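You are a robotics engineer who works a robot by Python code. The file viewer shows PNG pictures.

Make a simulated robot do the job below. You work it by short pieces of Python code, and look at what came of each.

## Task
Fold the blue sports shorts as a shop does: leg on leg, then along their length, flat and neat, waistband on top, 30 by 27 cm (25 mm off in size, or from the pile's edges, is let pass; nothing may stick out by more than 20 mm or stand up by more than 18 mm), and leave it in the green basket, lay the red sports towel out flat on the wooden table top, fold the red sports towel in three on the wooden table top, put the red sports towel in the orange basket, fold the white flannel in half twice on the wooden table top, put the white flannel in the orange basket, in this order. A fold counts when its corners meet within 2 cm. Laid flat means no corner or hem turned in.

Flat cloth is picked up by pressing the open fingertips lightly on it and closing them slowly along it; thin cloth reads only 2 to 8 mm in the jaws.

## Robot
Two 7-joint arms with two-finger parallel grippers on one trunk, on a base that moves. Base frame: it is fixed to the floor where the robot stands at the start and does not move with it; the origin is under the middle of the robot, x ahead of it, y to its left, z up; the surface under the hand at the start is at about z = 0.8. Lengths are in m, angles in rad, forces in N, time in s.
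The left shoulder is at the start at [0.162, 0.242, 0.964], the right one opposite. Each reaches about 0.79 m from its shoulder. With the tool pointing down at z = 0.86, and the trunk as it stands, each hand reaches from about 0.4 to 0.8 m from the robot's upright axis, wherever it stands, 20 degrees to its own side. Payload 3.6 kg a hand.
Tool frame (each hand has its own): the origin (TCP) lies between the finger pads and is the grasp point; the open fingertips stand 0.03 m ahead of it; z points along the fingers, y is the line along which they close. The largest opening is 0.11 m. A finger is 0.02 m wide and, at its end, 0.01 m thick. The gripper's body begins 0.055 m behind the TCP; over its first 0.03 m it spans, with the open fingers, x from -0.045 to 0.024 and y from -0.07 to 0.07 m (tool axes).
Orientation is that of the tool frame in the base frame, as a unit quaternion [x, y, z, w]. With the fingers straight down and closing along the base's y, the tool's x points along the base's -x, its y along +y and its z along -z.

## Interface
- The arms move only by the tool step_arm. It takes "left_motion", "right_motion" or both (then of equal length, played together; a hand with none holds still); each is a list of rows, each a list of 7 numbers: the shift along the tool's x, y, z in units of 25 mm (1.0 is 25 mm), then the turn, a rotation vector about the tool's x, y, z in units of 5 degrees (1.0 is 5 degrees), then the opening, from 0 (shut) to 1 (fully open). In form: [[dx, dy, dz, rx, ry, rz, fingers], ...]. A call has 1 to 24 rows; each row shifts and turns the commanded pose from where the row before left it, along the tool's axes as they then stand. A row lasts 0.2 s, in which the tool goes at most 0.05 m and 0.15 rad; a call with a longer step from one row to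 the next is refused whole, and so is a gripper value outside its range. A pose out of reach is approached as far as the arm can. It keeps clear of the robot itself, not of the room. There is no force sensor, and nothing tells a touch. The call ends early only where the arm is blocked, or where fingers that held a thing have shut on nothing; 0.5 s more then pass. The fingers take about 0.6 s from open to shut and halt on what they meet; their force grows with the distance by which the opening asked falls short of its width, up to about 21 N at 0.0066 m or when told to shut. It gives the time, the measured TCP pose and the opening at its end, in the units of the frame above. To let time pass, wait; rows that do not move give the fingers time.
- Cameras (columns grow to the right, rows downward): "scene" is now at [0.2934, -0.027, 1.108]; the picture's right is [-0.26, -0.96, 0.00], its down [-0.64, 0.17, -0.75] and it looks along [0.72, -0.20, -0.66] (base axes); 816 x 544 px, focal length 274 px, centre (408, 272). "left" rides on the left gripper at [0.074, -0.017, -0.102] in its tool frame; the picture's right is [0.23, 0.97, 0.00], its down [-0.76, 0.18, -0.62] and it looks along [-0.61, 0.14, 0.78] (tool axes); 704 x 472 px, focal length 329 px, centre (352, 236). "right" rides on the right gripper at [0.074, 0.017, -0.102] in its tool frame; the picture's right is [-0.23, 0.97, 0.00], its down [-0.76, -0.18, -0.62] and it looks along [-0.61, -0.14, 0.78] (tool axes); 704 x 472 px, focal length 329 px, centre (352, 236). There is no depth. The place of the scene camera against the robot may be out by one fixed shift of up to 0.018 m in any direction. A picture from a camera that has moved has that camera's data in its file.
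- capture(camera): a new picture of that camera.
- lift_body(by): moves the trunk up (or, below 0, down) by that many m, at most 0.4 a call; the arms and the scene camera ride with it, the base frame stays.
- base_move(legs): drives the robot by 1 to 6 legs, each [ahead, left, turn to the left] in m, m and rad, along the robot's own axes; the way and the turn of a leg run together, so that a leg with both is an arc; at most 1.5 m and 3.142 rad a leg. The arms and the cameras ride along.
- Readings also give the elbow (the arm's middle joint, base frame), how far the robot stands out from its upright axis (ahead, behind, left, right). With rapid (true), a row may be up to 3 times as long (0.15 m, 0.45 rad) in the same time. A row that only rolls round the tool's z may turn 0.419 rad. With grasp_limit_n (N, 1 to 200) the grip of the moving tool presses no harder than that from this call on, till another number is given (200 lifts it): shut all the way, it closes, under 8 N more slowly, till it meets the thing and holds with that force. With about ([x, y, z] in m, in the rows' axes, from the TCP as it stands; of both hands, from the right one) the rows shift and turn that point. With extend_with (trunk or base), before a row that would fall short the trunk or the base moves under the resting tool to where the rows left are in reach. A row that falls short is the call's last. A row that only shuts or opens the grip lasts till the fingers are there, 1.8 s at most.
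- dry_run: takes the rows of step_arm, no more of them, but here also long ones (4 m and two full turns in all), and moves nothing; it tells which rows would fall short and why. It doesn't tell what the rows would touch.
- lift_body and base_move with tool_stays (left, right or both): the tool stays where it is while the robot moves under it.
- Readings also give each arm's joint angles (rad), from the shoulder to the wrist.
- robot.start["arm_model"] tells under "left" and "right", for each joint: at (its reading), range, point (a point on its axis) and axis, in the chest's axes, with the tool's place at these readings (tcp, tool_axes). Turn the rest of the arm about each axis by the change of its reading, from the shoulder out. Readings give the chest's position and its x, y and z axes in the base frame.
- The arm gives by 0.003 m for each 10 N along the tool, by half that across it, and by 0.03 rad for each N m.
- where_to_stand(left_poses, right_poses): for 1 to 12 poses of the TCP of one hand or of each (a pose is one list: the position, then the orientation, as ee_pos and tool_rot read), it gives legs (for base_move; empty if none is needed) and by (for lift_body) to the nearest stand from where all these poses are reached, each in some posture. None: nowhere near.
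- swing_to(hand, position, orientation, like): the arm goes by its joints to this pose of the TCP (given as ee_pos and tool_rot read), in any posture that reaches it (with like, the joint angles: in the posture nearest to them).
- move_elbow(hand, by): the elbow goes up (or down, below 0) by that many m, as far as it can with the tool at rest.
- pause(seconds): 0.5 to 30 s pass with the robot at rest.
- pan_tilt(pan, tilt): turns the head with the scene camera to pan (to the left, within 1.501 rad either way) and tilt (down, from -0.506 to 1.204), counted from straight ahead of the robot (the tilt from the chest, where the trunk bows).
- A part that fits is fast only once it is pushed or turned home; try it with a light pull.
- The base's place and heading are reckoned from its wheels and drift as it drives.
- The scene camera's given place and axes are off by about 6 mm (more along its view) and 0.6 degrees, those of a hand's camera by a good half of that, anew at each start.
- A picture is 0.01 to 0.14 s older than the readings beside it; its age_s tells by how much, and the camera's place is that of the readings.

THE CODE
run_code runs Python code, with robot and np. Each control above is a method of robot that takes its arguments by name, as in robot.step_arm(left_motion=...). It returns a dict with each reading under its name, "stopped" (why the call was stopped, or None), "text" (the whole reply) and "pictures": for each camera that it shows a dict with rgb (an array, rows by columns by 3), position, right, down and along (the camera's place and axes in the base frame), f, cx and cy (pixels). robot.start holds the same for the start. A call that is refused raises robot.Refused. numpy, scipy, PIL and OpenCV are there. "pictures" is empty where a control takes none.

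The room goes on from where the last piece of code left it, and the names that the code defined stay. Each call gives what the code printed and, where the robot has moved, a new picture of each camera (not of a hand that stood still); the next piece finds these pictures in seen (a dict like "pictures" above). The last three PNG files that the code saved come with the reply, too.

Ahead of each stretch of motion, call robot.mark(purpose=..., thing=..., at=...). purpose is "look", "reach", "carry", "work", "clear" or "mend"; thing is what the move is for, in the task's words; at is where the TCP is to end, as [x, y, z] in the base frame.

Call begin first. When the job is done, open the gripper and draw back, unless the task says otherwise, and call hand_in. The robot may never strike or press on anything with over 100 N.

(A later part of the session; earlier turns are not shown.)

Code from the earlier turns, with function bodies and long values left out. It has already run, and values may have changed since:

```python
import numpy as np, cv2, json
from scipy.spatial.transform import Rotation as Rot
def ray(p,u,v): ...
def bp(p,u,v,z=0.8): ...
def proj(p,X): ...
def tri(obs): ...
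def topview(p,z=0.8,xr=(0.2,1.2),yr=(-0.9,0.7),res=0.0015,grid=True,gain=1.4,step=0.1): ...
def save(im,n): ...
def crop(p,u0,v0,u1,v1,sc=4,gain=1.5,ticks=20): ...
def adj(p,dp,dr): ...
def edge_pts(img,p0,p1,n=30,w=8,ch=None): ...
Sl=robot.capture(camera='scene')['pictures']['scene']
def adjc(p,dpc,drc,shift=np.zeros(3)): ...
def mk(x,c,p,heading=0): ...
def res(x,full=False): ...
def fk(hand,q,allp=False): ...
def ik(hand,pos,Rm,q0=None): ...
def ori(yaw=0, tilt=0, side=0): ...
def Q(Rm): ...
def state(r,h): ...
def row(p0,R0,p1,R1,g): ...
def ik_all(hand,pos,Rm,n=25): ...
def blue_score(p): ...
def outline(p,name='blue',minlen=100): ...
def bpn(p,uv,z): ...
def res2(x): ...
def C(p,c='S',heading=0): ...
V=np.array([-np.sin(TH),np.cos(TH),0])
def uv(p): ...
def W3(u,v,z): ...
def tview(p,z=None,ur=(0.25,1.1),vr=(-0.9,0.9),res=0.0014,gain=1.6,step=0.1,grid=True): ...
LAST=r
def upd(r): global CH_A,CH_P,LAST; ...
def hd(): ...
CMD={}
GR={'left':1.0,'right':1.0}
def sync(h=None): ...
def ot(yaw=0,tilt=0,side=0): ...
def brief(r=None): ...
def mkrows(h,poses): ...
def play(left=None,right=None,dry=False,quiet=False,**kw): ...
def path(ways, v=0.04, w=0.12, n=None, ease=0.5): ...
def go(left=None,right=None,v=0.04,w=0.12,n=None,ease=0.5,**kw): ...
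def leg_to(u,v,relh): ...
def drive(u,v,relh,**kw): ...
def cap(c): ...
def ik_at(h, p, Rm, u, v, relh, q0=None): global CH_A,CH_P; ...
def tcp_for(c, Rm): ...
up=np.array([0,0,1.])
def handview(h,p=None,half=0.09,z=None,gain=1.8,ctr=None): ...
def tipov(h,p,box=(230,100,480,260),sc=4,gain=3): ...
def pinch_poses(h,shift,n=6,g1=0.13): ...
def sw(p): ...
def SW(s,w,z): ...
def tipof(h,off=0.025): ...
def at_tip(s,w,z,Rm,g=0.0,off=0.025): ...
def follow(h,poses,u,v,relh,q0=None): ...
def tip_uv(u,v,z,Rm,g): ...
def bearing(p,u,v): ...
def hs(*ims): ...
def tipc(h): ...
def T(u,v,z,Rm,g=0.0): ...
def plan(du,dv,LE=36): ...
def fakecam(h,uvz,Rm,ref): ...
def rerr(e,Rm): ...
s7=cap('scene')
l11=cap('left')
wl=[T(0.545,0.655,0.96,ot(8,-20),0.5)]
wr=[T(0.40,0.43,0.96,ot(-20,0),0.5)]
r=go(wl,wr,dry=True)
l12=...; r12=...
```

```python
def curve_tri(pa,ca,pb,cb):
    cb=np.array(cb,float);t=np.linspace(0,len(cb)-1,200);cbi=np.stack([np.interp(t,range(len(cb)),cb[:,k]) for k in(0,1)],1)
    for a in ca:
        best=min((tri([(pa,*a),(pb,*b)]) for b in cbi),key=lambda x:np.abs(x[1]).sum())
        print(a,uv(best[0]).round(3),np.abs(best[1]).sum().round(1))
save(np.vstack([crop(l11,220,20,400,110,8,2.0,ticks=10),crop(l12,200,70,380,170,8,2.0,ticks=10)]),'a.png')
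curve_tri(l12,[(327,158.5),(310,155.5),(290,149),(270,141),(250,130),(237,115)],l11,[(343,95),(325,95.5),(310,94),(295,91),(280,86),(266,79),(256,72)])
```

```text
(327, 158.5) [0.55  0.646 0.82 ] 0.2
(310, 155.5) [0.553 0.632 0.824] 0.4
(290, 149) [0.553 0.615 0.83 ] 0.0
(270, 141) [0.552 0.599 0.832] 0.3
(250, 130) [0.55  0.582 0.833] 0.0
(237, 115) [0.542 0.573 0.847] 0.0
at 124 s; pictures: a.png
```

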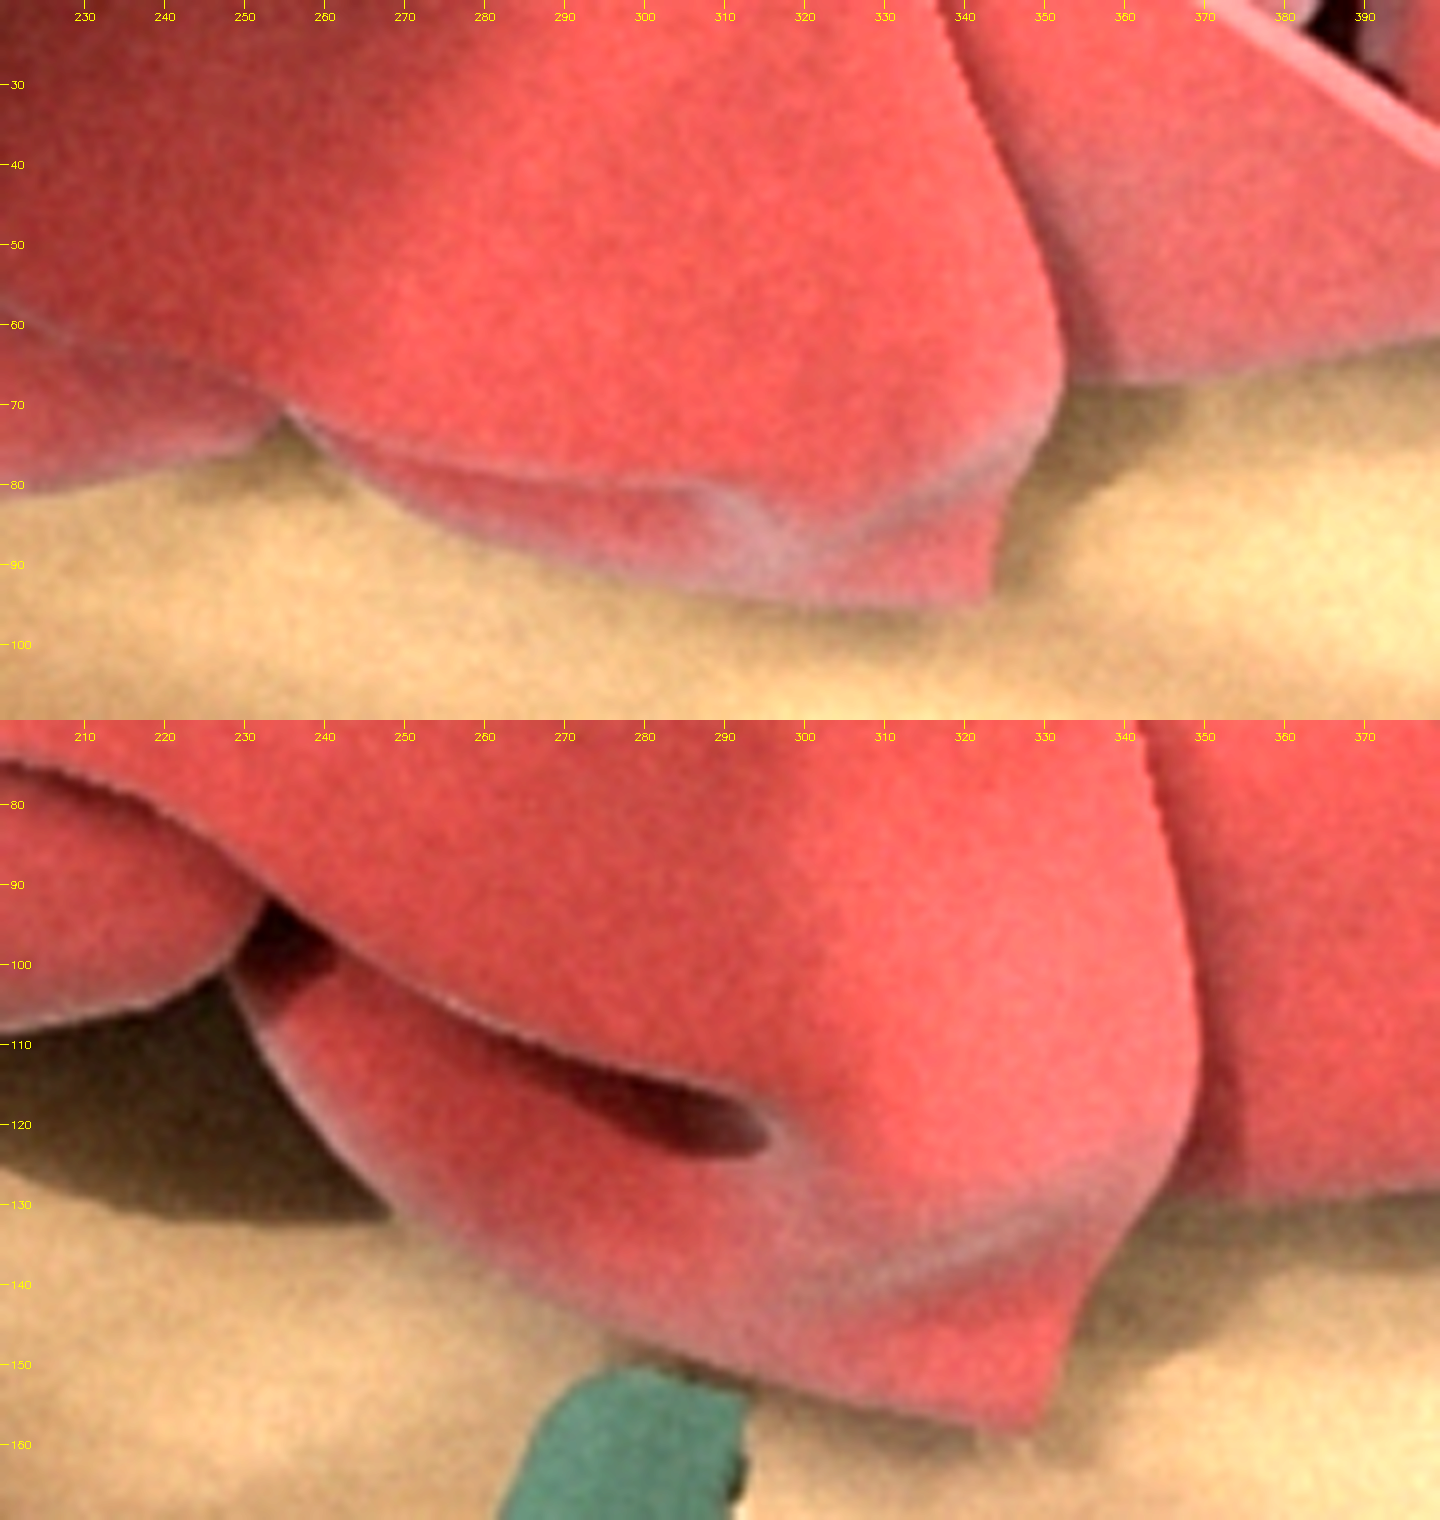

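```python
C1=np.array([0.415,0.560]);eE=np.array([np.cos(np.radians(50)),np.sin(np.radians(50))]);eL=np.array([np.cos(np.radians(-44)),np.sin(np.radians(-44))])
print('edge dirs',[uv(bp(r12,*x,z))[:2].round(3) for x,z in(((518,7),0.803),((572,14),0.82),((495,55),0.812))])
gC1=C1+eE*0.034+eL*0.016
RRt=ot(-41,0);RLt=ot(90,0)
wr=[T(gC1[0]-0.01,gC1[1]-0.04,0.91,ot(-35,0),0.38),T(*gC1,0.85,RRt,0.38),T(*gC1,0.80,RRt,0.38),T(0.40,0.54,0.80,RRt,0),T(0.42,0.53,0.88,ot(-41,0,20),0)]
wl=[T(0.58,0.68,0.96,ot(45,-5),0.2),T(0.58,0.68,0.95,RLt,0.0),T(0.58,0.68,0.95,RLt,0),T(0.58,0.68,0.95,RLt,0),T(0.545,0.64,0.80,RLt,0)]
r=go(wl,wr,dry=True)
print(follow('right',wr,0.036,0.395,0.08));print(follow('left',wl,0.036,0.395,0.08))
```

```text
edge dirs [array([0.415, 0.556]), array([0.434, 0.58 ]), array([0.433, 0.531])]
DRY every row is in reach
[([1.75, -0.21, -1.71, 1.38, -2.06, 1.73, -1.47], 0.0, 0.0, [0.41, 0.25, 1.17]), ([1.61, -0.37, -1.77, 1.08, -2.1, 1.65, -1.45], 0.0, 0.0, [0.39, 0.3, 1.13]), ([1.5, -0.4, -1.83, 0.99, -2.13, 1.57, -1.46], 0.0, 0.0, [0.38, 0.3, 1.1]), ([1.51, -0.25, -1.84, 1.38, -2.22, 1.58, -1.22], 0.0, 0.0, [0.4, 0.26, 1.09]), ([1.61, -0.02, -1.72, 1.82, -2.48, 1.52, -0.95], 0.0, 0.0, [0.42, 0.19, 1.12])]
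[([1.97, 0.79, -1.91, 1.48, -1.83, 1.73, -2.26], 0.0, 0.0, [0.35, 0.84, 1.22]), ([1.92, 0.81, -1.85, 1.56, -1.97, 1.73, -1.38], 0.0, 0.0, [0.35, 0.85, 1.2]), ([1.92, 0.81, -1.85, 1.56, -1.97, 1.73, -1.38], 0.0, 0.0, [0.35, 0.85, 1.2]), ([1.92, 0.81, -1.85, 1.56, -1.97, 1.73, -1.38], 0.0, 0.0, [0.35, 0.85, 1.2]), ([1.6, 0.75, -1.85, 1.62, -2.11, 1.43, -1.08], 0.0, 0.0, [0.36, 0.83, 1.13])]
at 124 s; pictures: scene
```

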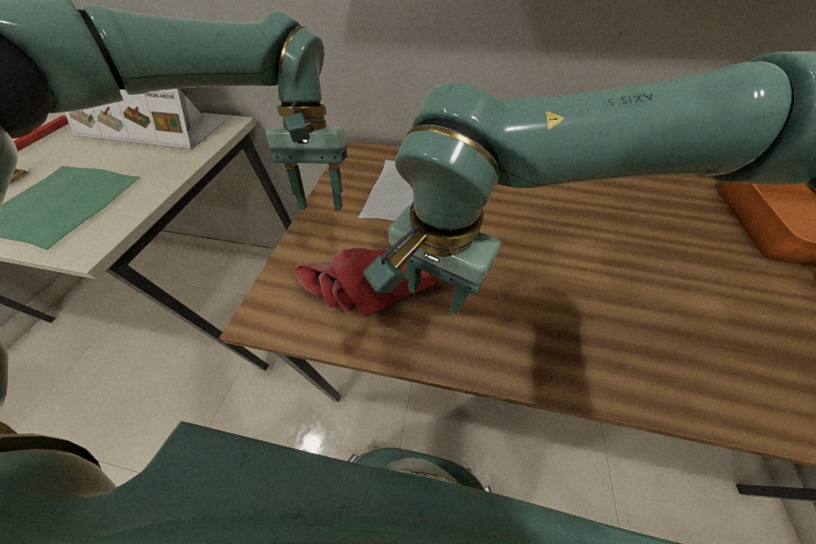

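```python
C1=np.array([0.415,0.557]);aL=-46;eL=np.array([np.cos(np.radians(aL)),np.sin(np.radians(aL))]);eE=np.array([-eL[1],eL[0]])
gC1=C1+eL*0.034+eE*0.016
RRt=ot(aL-90,0)
wr=[T(0.43,0.50,0.93,ot(-90,0),0.42),T(*gC1,0.85,RRt,0.38)]
wl=[T(0.55,0.72,1.0,ot(15,-8),0.5),T(0.52,0.78,1.02,ot(20,0),0.55)]
r=go(wl+wl[-1:],wr+[T(*gC1,0.80,RRt,0.38)],dry=True)
robot.mark(purpose="reach",thing="red sports towel",at=T(*gC1,0.80,RRt)[0].round(3).tolist())
if 'every row' in r['text']:
    go(wl,wr,w=0.14)
    save(handview('right',None,0.08,0.806,2.4),'h.png')
```

```text
DRY every row is in reach
left uv [0.5549 0.6575 0.989 ] err mm [  34.9 -122.5  -61. ] rot err [  1.8  19.  -10.8] gap 0.055 q [2.0, 0.66, -2.01, 1.36, -1.7, 1.94, -3.01] elbow [0.37 0.81 1.23]
right uv [0.4017 0.4332 0.9893] err mm [ -48.4 -110.4  109.3] rot err [-0.000e+00  1.000e-01  1.124e+02] gap 0.0548 q [1.87, 0.13, -1.65, 1.89, -2.02, 1.77, -1.52] elbow [0.43 0.15 1.21]
t 124.5 base uv [0.0362 0.3947] rel heading 0.08 chest z 1.1706 stopped None
at 125 s; pictures: scene, right, h.png
```

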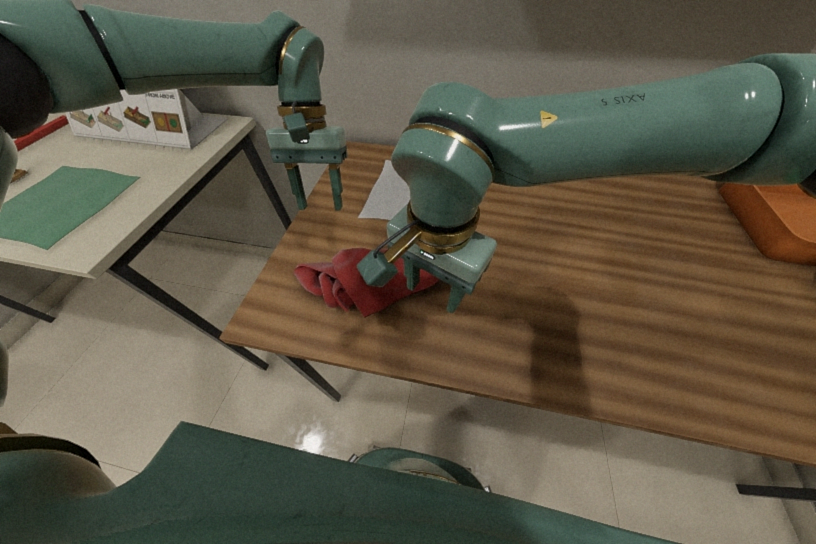

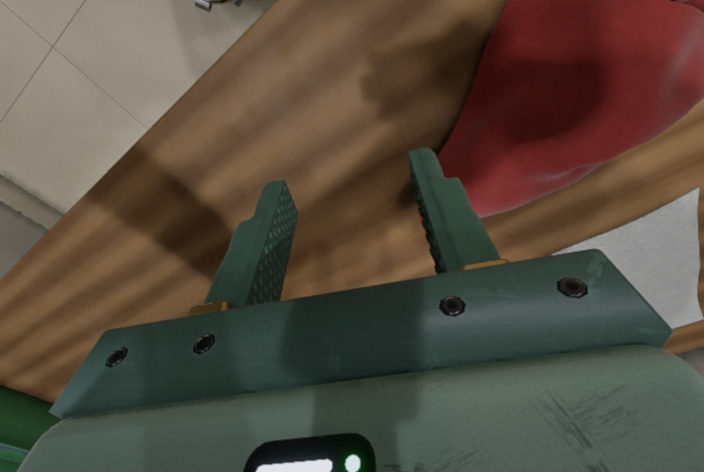

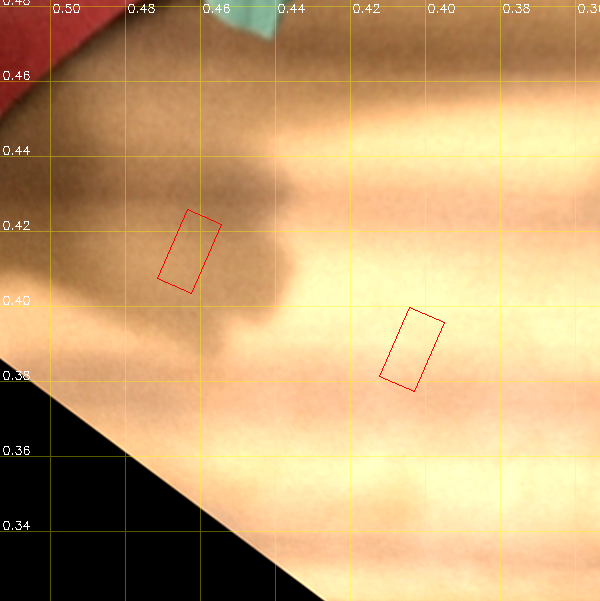

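```python
print(LAST['text'][:300] if False else [l for l in LAST['text'].split('\n')][-6:])
_play=play
def play(left=None,right=None,dry=False,quiet=False,**kw):
    global OK
    ps={k:v for k,v in(('left',left),('right',right)) if v is not None}
    n=len(next(iter(ps.values())))
    if dry:
        idx=np.unique(np.round(np.linspace(0,n-1,min(n,24))).astype(int))
        r=robot.dry_run(**{h+'_motion':mkrows(h,[v[i] for i in idx]) for h,v in ps.items()});OK='every row' in r['text']
        if not OK: print('DRY',r['text'])
        return r
    nch=int(np.ceil(n/24));b=np.round(np.linspace(0,n,nch+1)).astype(int);OK=True
    for a,e in zip(b[:-1],b[1:]):
        r=upd(robot.step_arm(**{h+'_motion':mkrows(h,v[a:e]) for h,v in ps.items()},**kw))
        for h,v in ps.items():
            CMD[h]=(v[e-1][0].copy(),v[e-1][1].copy());GR[h]=v[e-1][2]
            p,Rm=state(r,h)
            if np.linalg.norm(p-CMD[h][0])>0.015 or Rot.from_matrix(Rm@CMD[h][1].T).magnitude()>0.06: OK=False
        if r['stopped'] or not OK:
            OK=False;print('SHORT',r['stopped'],r['text']);brief(r);sync();return r
    if not quiet: brief(r)
    return r
def do(left=None,right=None,quiet=False,**kw):
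    go(left,right,dry=True,**kw)
    if OK: go(left,right,quiet=quiet,**kw)
    return OK
sync();GR['left']=0.5;GR['right']=0.5
p,Rm=CMD['left']
wl=[(p+V*0.02+up*0.01,ot(22,-12),0.5),T(0.53,0.77,1.02,ot(30,0),0.55)]
if do(wl,wr,w=0.14): save(handview('right',None,0.08,0.806,2.4),'h.png')
```

```text
['trunk travel left (down, up): [-0.284, 0.479]', 'robot x, y, heading: [0.1663, 0.3598, -0.34]', 'stands out: [0.63, 0.31, 0.49, 0.31]', 'chest position: [0.2229, 0.3422, 1.1706]', 'chest axes: [[0.9306, -0.3277, -0.1631], [0.3321, 0.9433, -0.0002], [0.1539, -0.054, 0.9866]]', 'head pan, tilt: [0.201, 0.949]']
left uv [0.5294 0.7697 1.0505] err mm [-0.6 -0.3  0.5] rot err [ 0.2 -0.1  0. ] gap 0.061 q [2.24, 1.07, -2.01, 1.7, -1.94, 1.88, -2.65] elbow [0.27 0.9  1.24]
right uv [0.4503 0.5431 0.8805] err mm [ 0.2 -0.5  0.5] rot err [ 0.  -0.1  0. ] gap 0.042 q [1.47, -0.24, -1.6, 1.25, -2.41, 1.84, 0.15] elbow [0.4  0.26 1.09]
t 128.5 base uv [0.0362 0.3947] rel heading 0.08 chest z 1.1715 stopped None
at 129 s; pictures: scene, right, left, h.png
```

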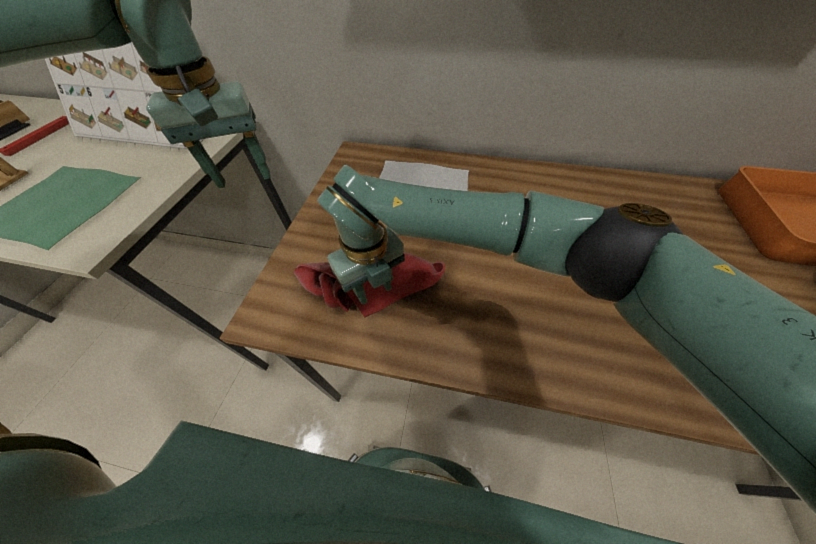

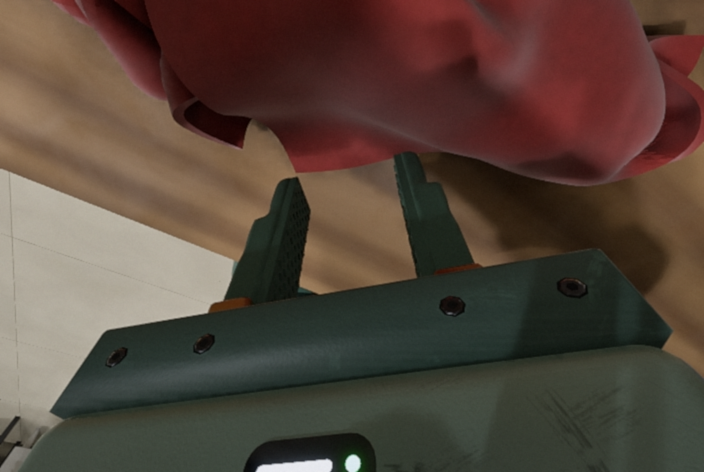

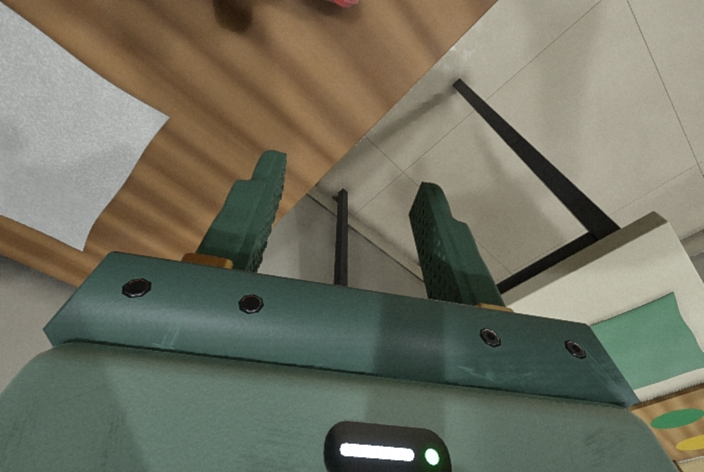

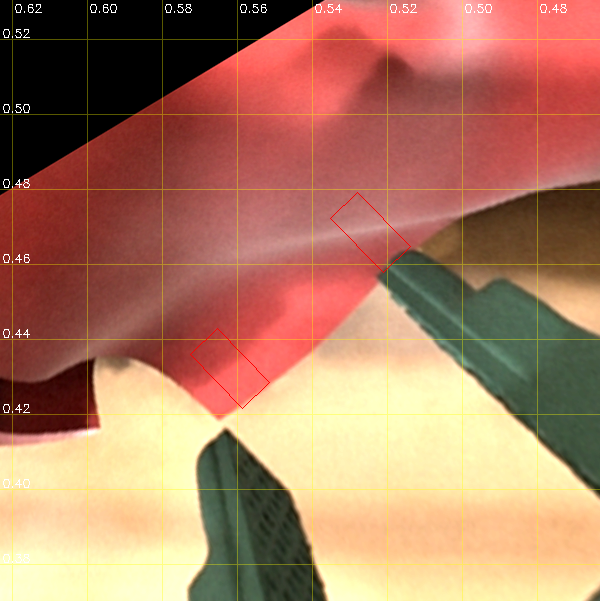

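```python
brief()
p=cap('scene'); save(p['rgb'],'s.png')
pr=cap('right'); save(pr['rgb'],'r.png')
pl=cap('left'); save(pl['rgb'],'l.png')
```

```text
left uv [0.5294 0.7697 1.0505] err mm [-0.6 -0.3  0.5] rot err [ 0.2 -0.1  0. ] gap 0.061 q [2.24, 1.07, -2.01, 1.7, -1.94, 1.88, -2.65] elbow [0.27 0.9  1.24]
right uv [0.4503 0.5431 0.8805] err mm [ 0.2 -0.5  0.5] rot err [ 0.  -0.1  0. ] gap 0.042 q [1.47, -0.24, -1.6, 1.25, -2.41, 1.84, 0.15] elbow [0.4  0.26 1.09]
t 128.5 base uv [0.0362 0.3947] rel heading 0.08 chest z 1.1715 stopped None
at 129 s; pictures: s.png, r.png, l.png
```

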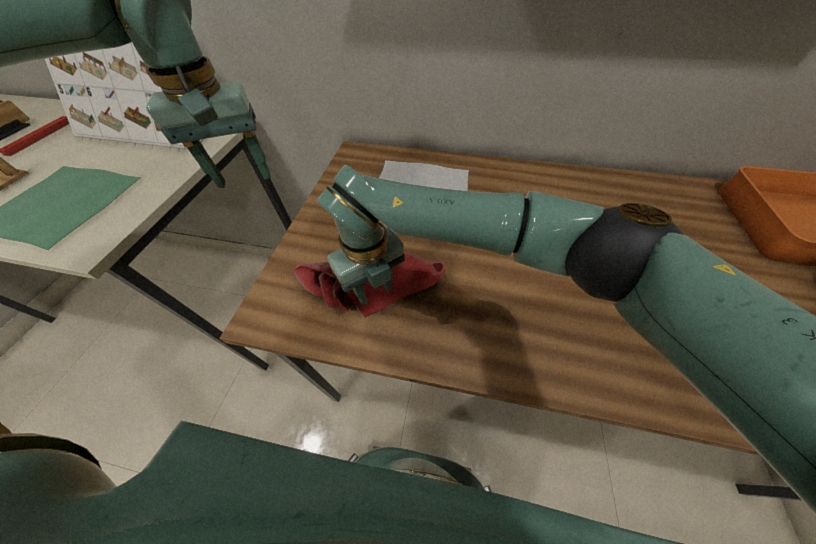

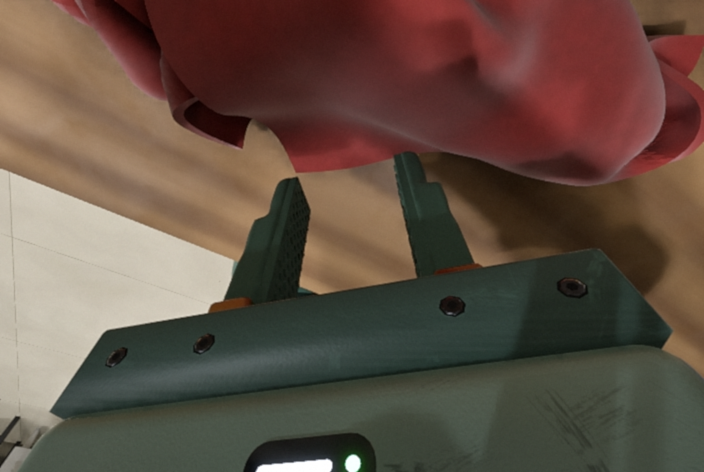

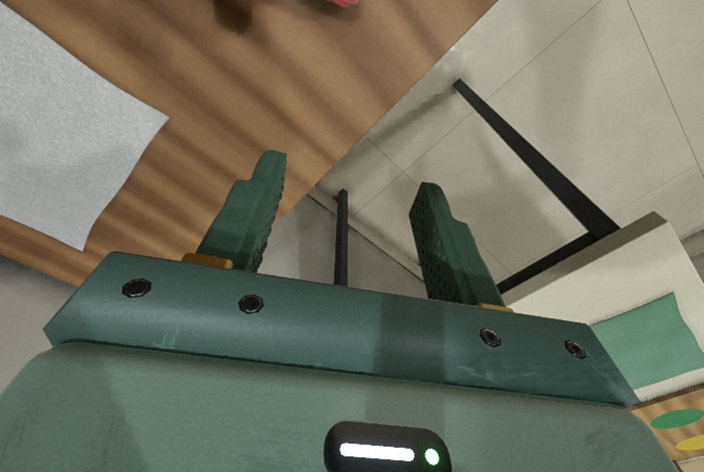

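```python
save(handview('right',pr,0.09,0.803),'hv.png')
print(gC1, tipc('right'))
try: print(eE)
except Exception as e: print(e)
```

```text
[0.45012782 0.54365698] [0.45012782 0.54365698 0.85      ]
[0.7193398  0.69465837]
at 129 s; pictures: hv.png
```

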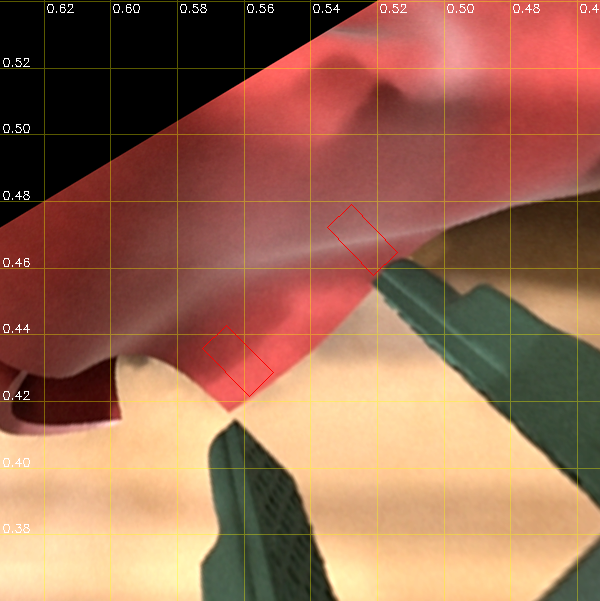

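```python
gC1b=gC1+0.002*eE
robot.mark(purpose='reach',thing='red sports towel',at=W3(gC1b[0],gC1b[1],0.83).tolist())
do(right=[T(gC1b[0],gC1b[1],0.815,RRt,0.38),T(gC1b[0],gC1b[1],0.801,RRt,0.38)],v=0.015)
pr=cap('right');save(pr['rgb'],'r.png')
```

```text
left uv [0.5289 0.7697 1.0506] err mm [-1.1 -0.3  0.6] rot err [ 0.2 -0.1  0. ] gap 0.061 q [2.23, 1.07, -2.01, 1.7, -1.94, 1.88, -2.65] elbow [0.27 0.9  1.24]
right uv [0.4516 0.5454 0.8339] err mm [0.1 0.4 2.9] rot err [ 0.  -0.2  0.2] gap 0.042 q [1.38, -0.26, -1.64, 1.16, -2.43, 1.75, 0.14] elbow [0.39 0.27 1.07]
t 129.8 base uv [0.0362 0.3947] rel heading 0.08 chest z 1.1717 stopped None
at 130 s; pictures: scene, right, r.png
```

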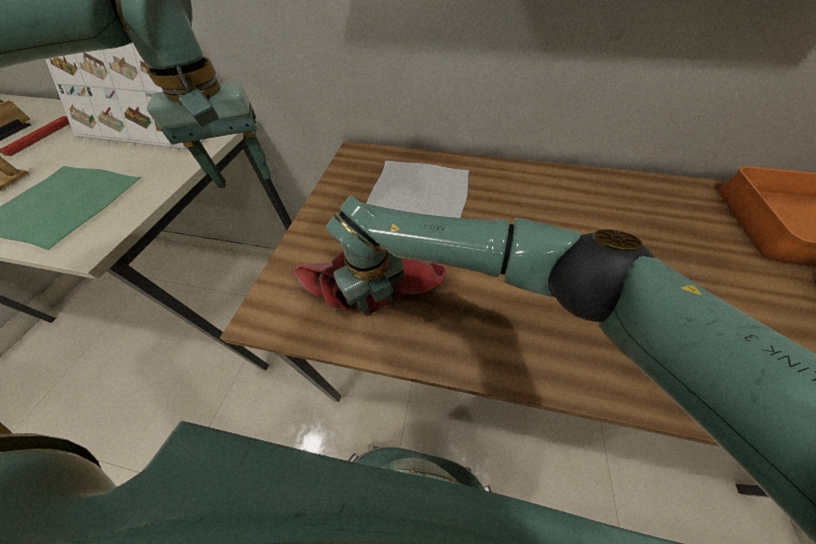

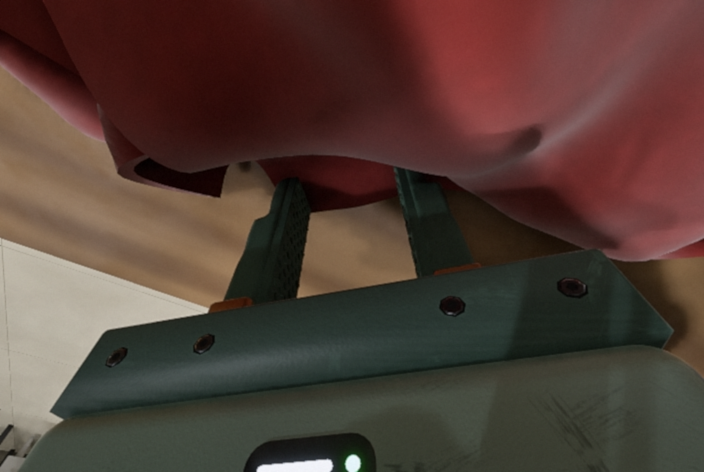

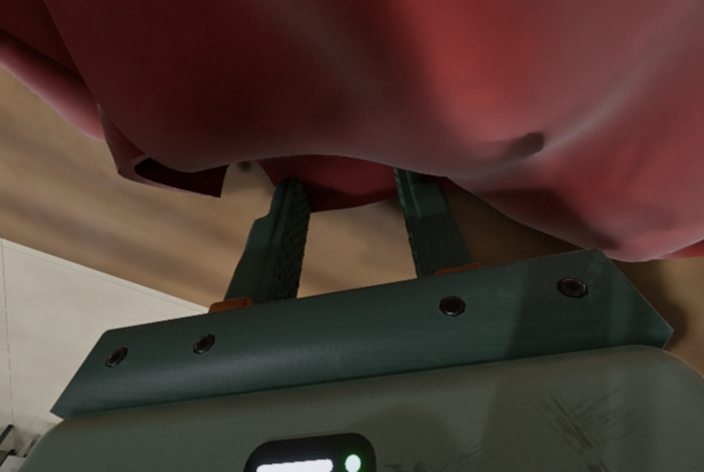

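```python
play(right=pinch_poses('right',np.zeros(3),n=6))
pr=cap('right');save(pr['rgb'],'r.png')
```

```text
left uv [0.5295 0.7696 1.0504] err mm [-0.5 -0.4  0.4] rot err [ 0.2 -0.1  0. ] gap 0.061 q [2.23, 1.07, -2.01, 1.69, -1.94, 1.88, -2.65] elbow [0.27 0.9  1.24]
right uv [0.4517 0.5451 0.8341] err mm [0.1 0.  3.1] rot err [ 0.2 -0.3 -0.1] gap 0.0046 q [1.38, -0.26, -1.64, 1.16, -2.43, 1.75, 0.15] elbow [0.39 0.26 1.07]
t 134.0 base uv [0.0362 0.3947] rel heading 0.08 chest z 1.1716 stopped None
at 134 s; pictures: scene, right, r.png
```

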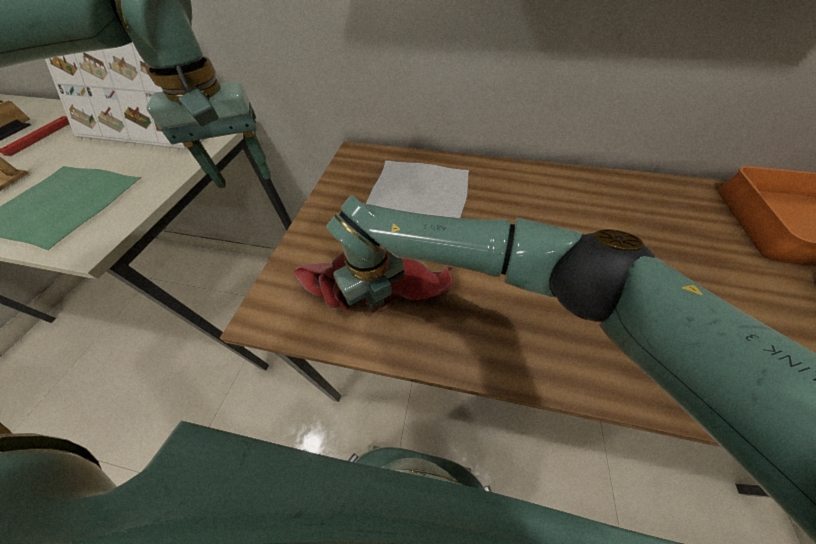

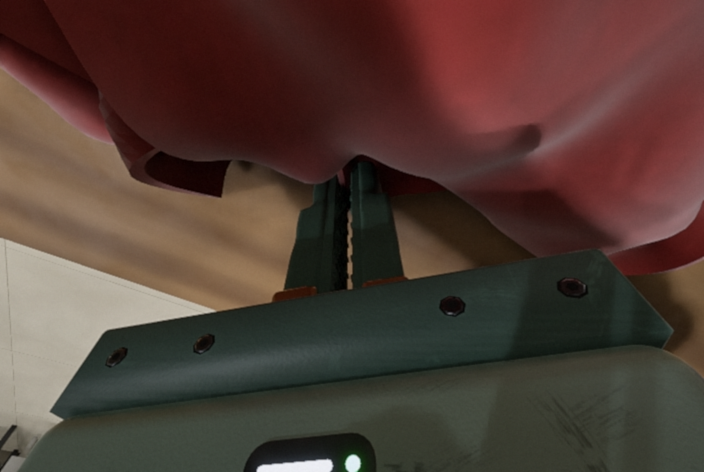

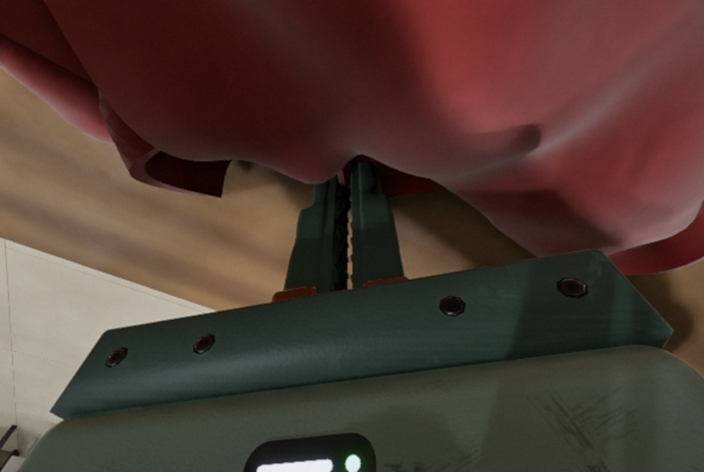

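```python
ways=[T(gC1b[0]-0.003,gC1b[1]-0.003,0.87,RRt,0),T(0.46,0.50,1.0,ot(-120,0),0),T(0.48,0.42,1.15,ot(-90,10),0)]
robot.mark(purpose='carry',thing='red sports towel',at=ways[-1][0].tolist())
do(right=ways,v=0.03)
p=cap('scene');save(crop(p,200,0,600,400,2,1.4),'s.png')
```

```text
left uv [0.5297 0.7698 1.0501] err mm [-0.3 -0.2  0.1] rot err [0.2 0.  0. ] gap 0.061 q [2.24, 1.07, -2.01, 1.69, -1.94, 1.88, -2.65] elbow [0.27 0.9  1.24]
right uv [0.4798 0.4248 1.1804] err mm [-0.2 -0.4  0.9] rot err [ 0.  -0.  -0.1] gap 0.0042 q [2.27, -0.01, -1.62, 1.3, -1.94, 2.32, -1.11] elbow [0.38 0.19 1.33]
t 137.5 base uv [0.0362 0.3947] rel heading 0.08 chest z 1.1711 stopped None
at 138 s; pictures: scene, right, s.png
```

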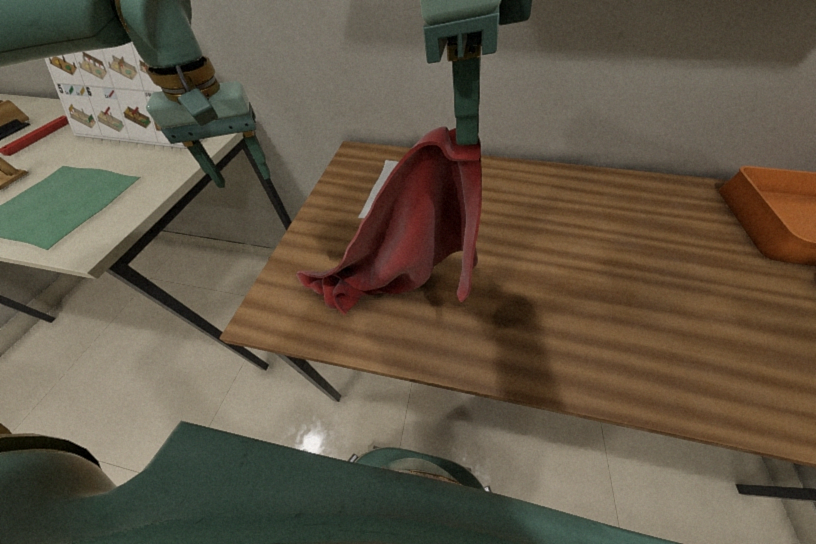

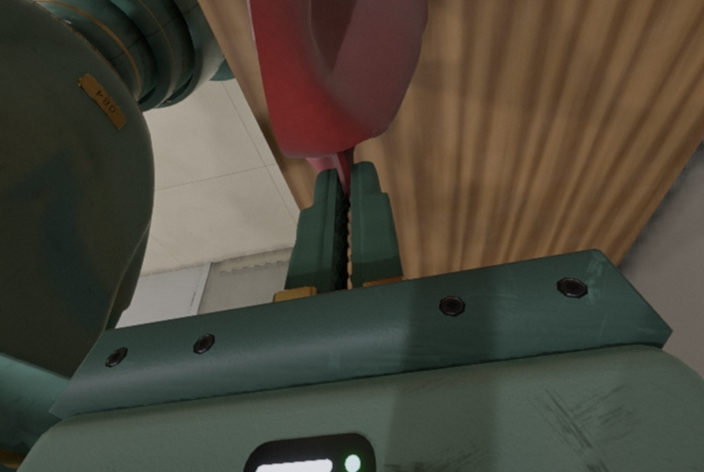

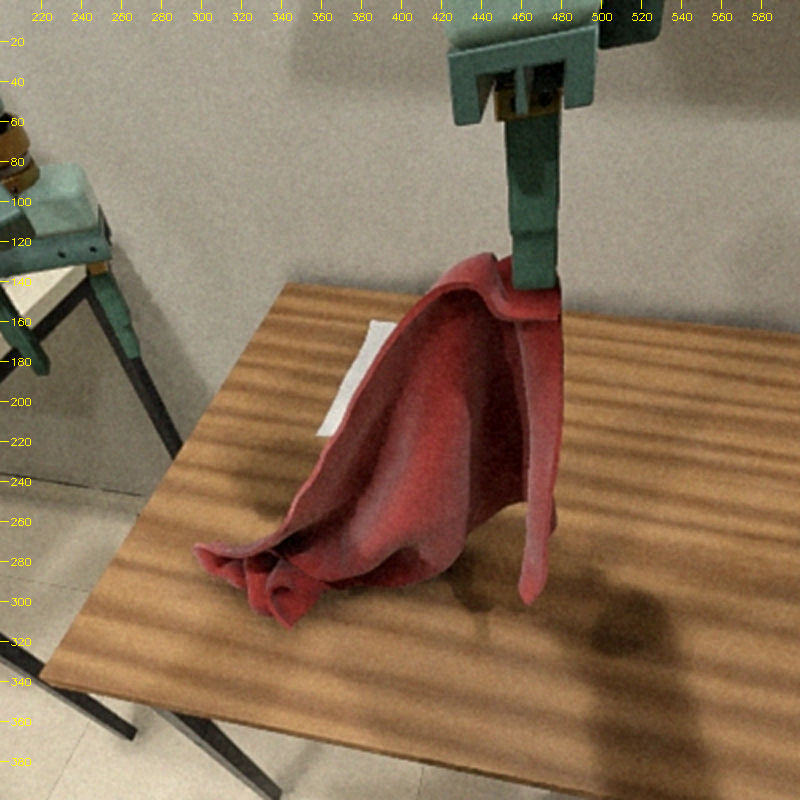

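```python
save(crop(p,280,110,500,330,4,1.7),'s.png')
pl=cap('left');save(pl['rgb'],'l.png')
print(uv(p['position']), uv(p['along']))
for name,(a,b) in dict(tip=(465,300),shadow=(441,300),left=(298,272),near=(344,313),low=(422,285),mid=(478,265)).items():
    print(name,[uv(bp(p,a,b,z)).round(3) for z in (0.803,0.85,0.9)])
```

```text
[0.1982279  0.42319855 1.30052291] [ 0.563382    0.12463475 -0.81666429]
tip [array([0.494, 0.369, 0.803]), array([0.466, 0.374, 0.85 ]), array([0.436, 0.38 , 0.9  ])]
shadow [array([0.485, 0.418, 0.803]), array([0.458, 0.418, 0.85 ]), array([0.429, 0.419, 0.9  ])]
left [array([0.495, 0.741, 0.803]), array([0.467, 0.711, 0.85 ]), array([0.437, 0.679, 0.9  ])]
near [array([0.418, 0.606, 0.803]), array([0.397, 0.589, 0.85 ]), array([0.375, 0.571, 0.9  ])]
low [array([0.514, 0.463, 0.803]), array([0.484, 0.459, 0.85 ]), array([0.452, 0.455, 0.9  ])]
mid [array([0.59 , 0.348, 0.803]), array([0.553, 0.355, 0.85 ]), array([0.514, 0.362, 0.9  ])]
at 141 s; pictures: s.png, l.png
```

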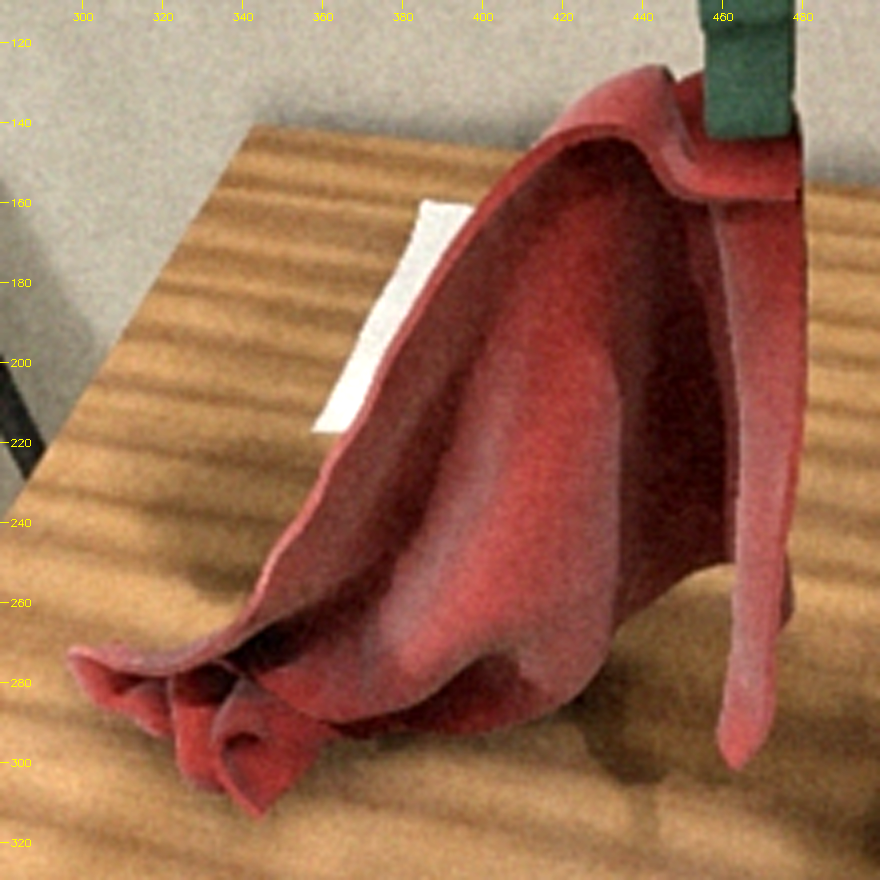

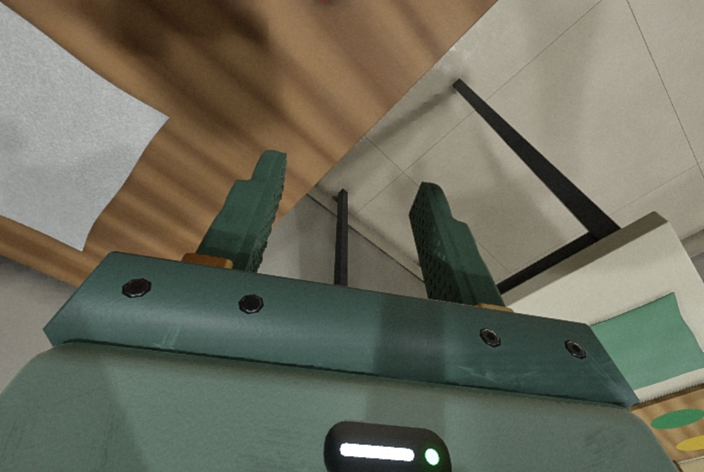

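```python
p_s0=p
ways=[T(0.485,0.725,0.925,ot(90,0),0.45)]
robot.mark(purpose='reach',thing='red sports towel',at=ways[-1][0].tolist())
do(left=ways,v=0.03)
pl=cap('left');p=cap('scene');save(crop(p,260,200,420,340,5,1.7),'s.png');save(np.clip(pl['rgb']*1.5,0,255).astype(np.uint8),'l.png')
```

```text
left uv [0.4845 0.7251 0.9552] err mm [-0.5  0.1  0.2] rot err [ 0.1 -0.1  0. ] gap 0.049 q [1.94, 1.14, -1.9, 1.97, -2.06, 1.69, -1.27] elbow [0.27 0.91 1.19]
right uv [0.4791 0.4247 1.1799] err mm [-0.9 -0.5  0.4] rot err [ 0.2 -0.2 -0.1] gap 0.0042 q [2.27, -0.0, -1.62, 1.3, -1.94, 2.31, -1.1] elbow [0.38 0.19 1.33]
t 143.6 base uv [0.0362 0.3947] rel heading 0.08 chest z 1.1711 stopped None
at 144 s; pictures: scene, left, s.png, l.png
```

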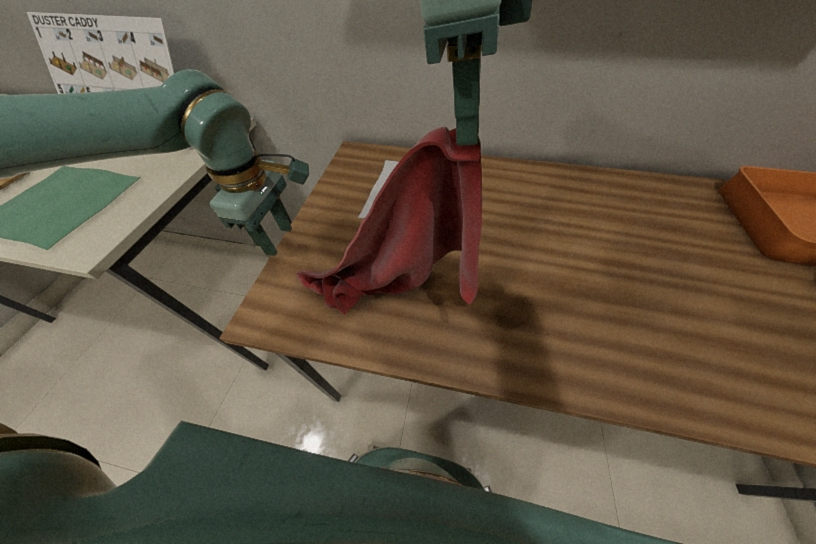

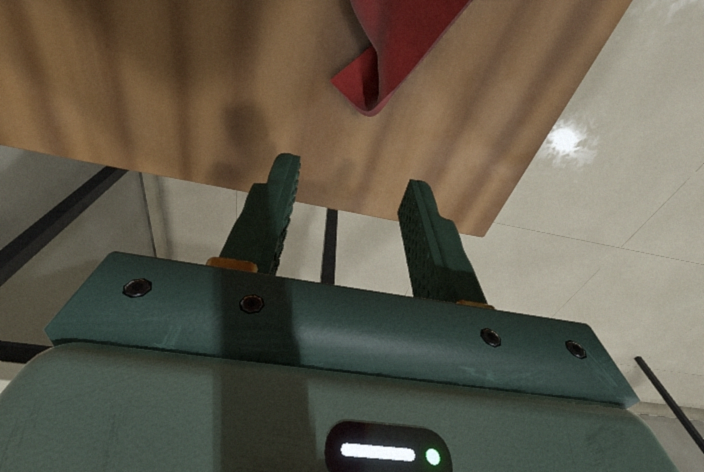

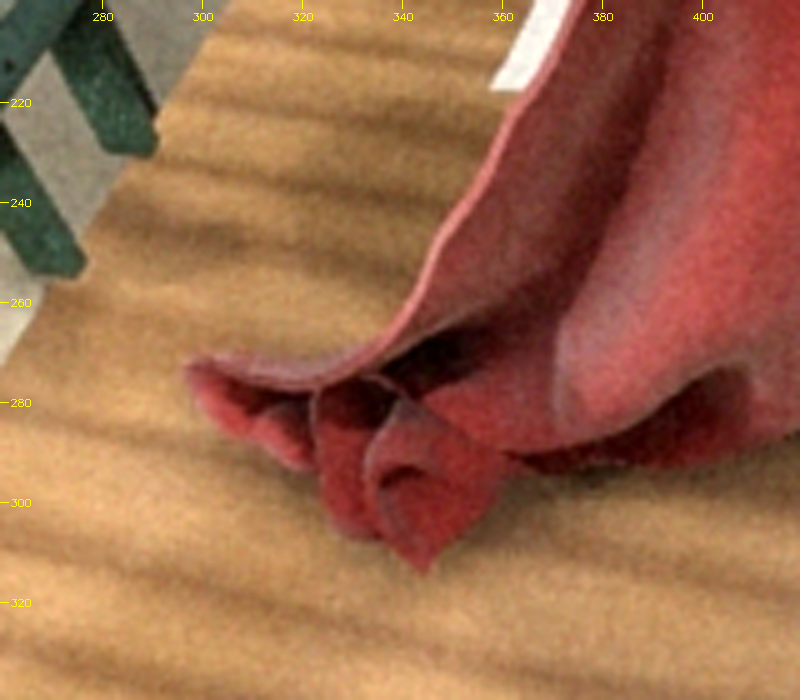

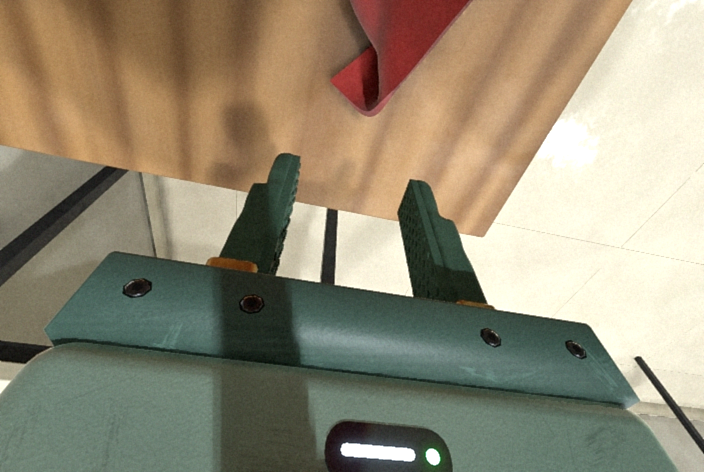

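```python
save(crop(pl,300,0,490,140,5,2.6),'l.png')
X,e=tri([(p,297,273),(pl,370,115)]);print('fold apex',uv(X).round(3),e)
for z in (0.803,0.81,0.82,0.83,0.84):
    X=bp(pl,331,79,z);print(z,'corner',uv(X).round(3),proj(p,X).round(0),'apex',uv(bp(pl,370,115,z)).round(3),proj(p,bp(pl,370,115,z)).round(0))
save(handview('left',pl,0.09,0.81,gain=2.2),'hv.png')
```

```text
fold apex [0.473 0.719 0.836] [array([1.1, 0. ]), array([0.5, 3.2])]
0.803 corner [0.504 0.709 0.803] [313. 271.] apex [0.47  0.727 0.803] [299. 282.]
0.81 corner [0.504 0.708 0.81 ] [313. 269.] apex [0.471 0.725 0.81 ] [299. 280.]
0.82 corner [0.504 0.705 0.82 ] [312. 267.] apex [0.472 0.722 0.82 ] [299. 277.]
0.83 corner [0.504 0.703 0.83 ] [312. 264.] apex [0.474 0.719 0.83 ] [299. 274.]
0.84 corner [0.503 0.701 0.84 ] [311. 262.] apex [0.475 0.716 0.84 ] [299. 271.]
at 144 s; pictures: l.png, hv.png
```

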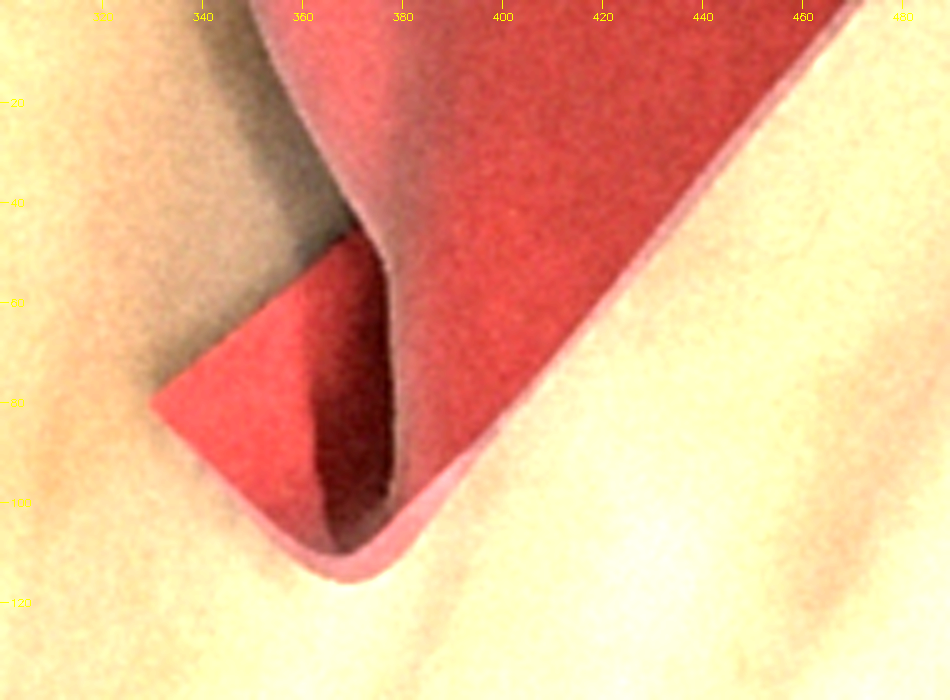

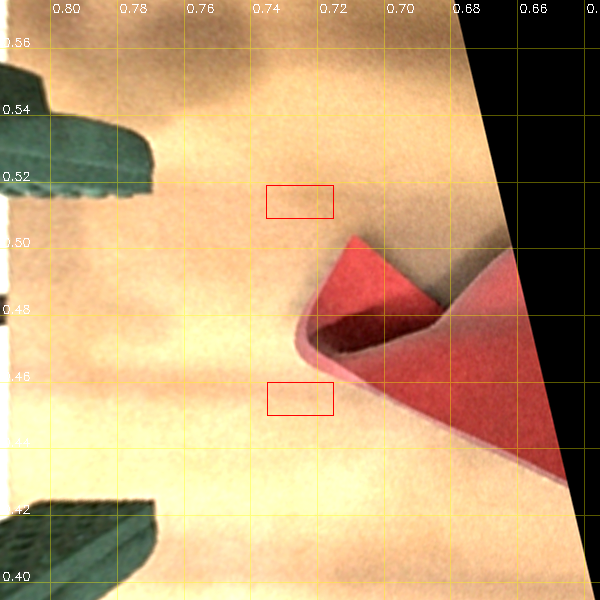

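```python
K=np.array([0.504,0.708]);es=np.array([-0.643,-0.766]);em=np.array([-0.766,0.643])
RL=ot(50,-30);gK=K+0.008*es+0.012*em
print(uv(RL[:,0]),uv(RL[:,1]),uv(RL[:,2]))
pre=gK-0.02*es
ways=[tip_uv(pre[0],pre[1],0.85,RL,0.55)]
robot.mark(purpose='reach',thing='red sports towel',at=tip_uv(gK[0],gK[1],0.802,RL,0.55)[0].tolist())
do(left=ways,v=0.025)
pl2=cap('left');p=cap('scene');save(crop(pl2,220,0,500,240,3,2.0),'l.png');save(crop(p,240,200,420,340,5,1.7),'s.png')
```

```text
[-0.5566704  -0.66341395  0.5       ] [-0.76604444  0.64278761  0.        ] [-0.3213938  -0.38302222 -0.8660254 ]
left uv [0.5066 0.7304 0.8801] err mm [-0.   0.6 -0.9] rot err [-0.1 -0.1  0.1] gap 0.059 q [1.67, 0.98, -1.88, 1.4, -1.54, 1.67, -2.5] elbow [0.31 0.88 1.15]
right uv [0.4792 0.4249 1.1799] err mm [-0.8 -0.3  0.4] rot err [ 0.2 -0.2 -0.1] gap 0.0042 q [2.27, -0.0, -1.62, 1.3, -1.94, 2.31, -1.1] elbow [0.38 0.19 1.33]
t 146.5 base uv [0.0362 0.3947] rel heading 0.08 chest z 1.1711 stopped None
at 147 s; pictures: scene, left, l.png, s.png
```

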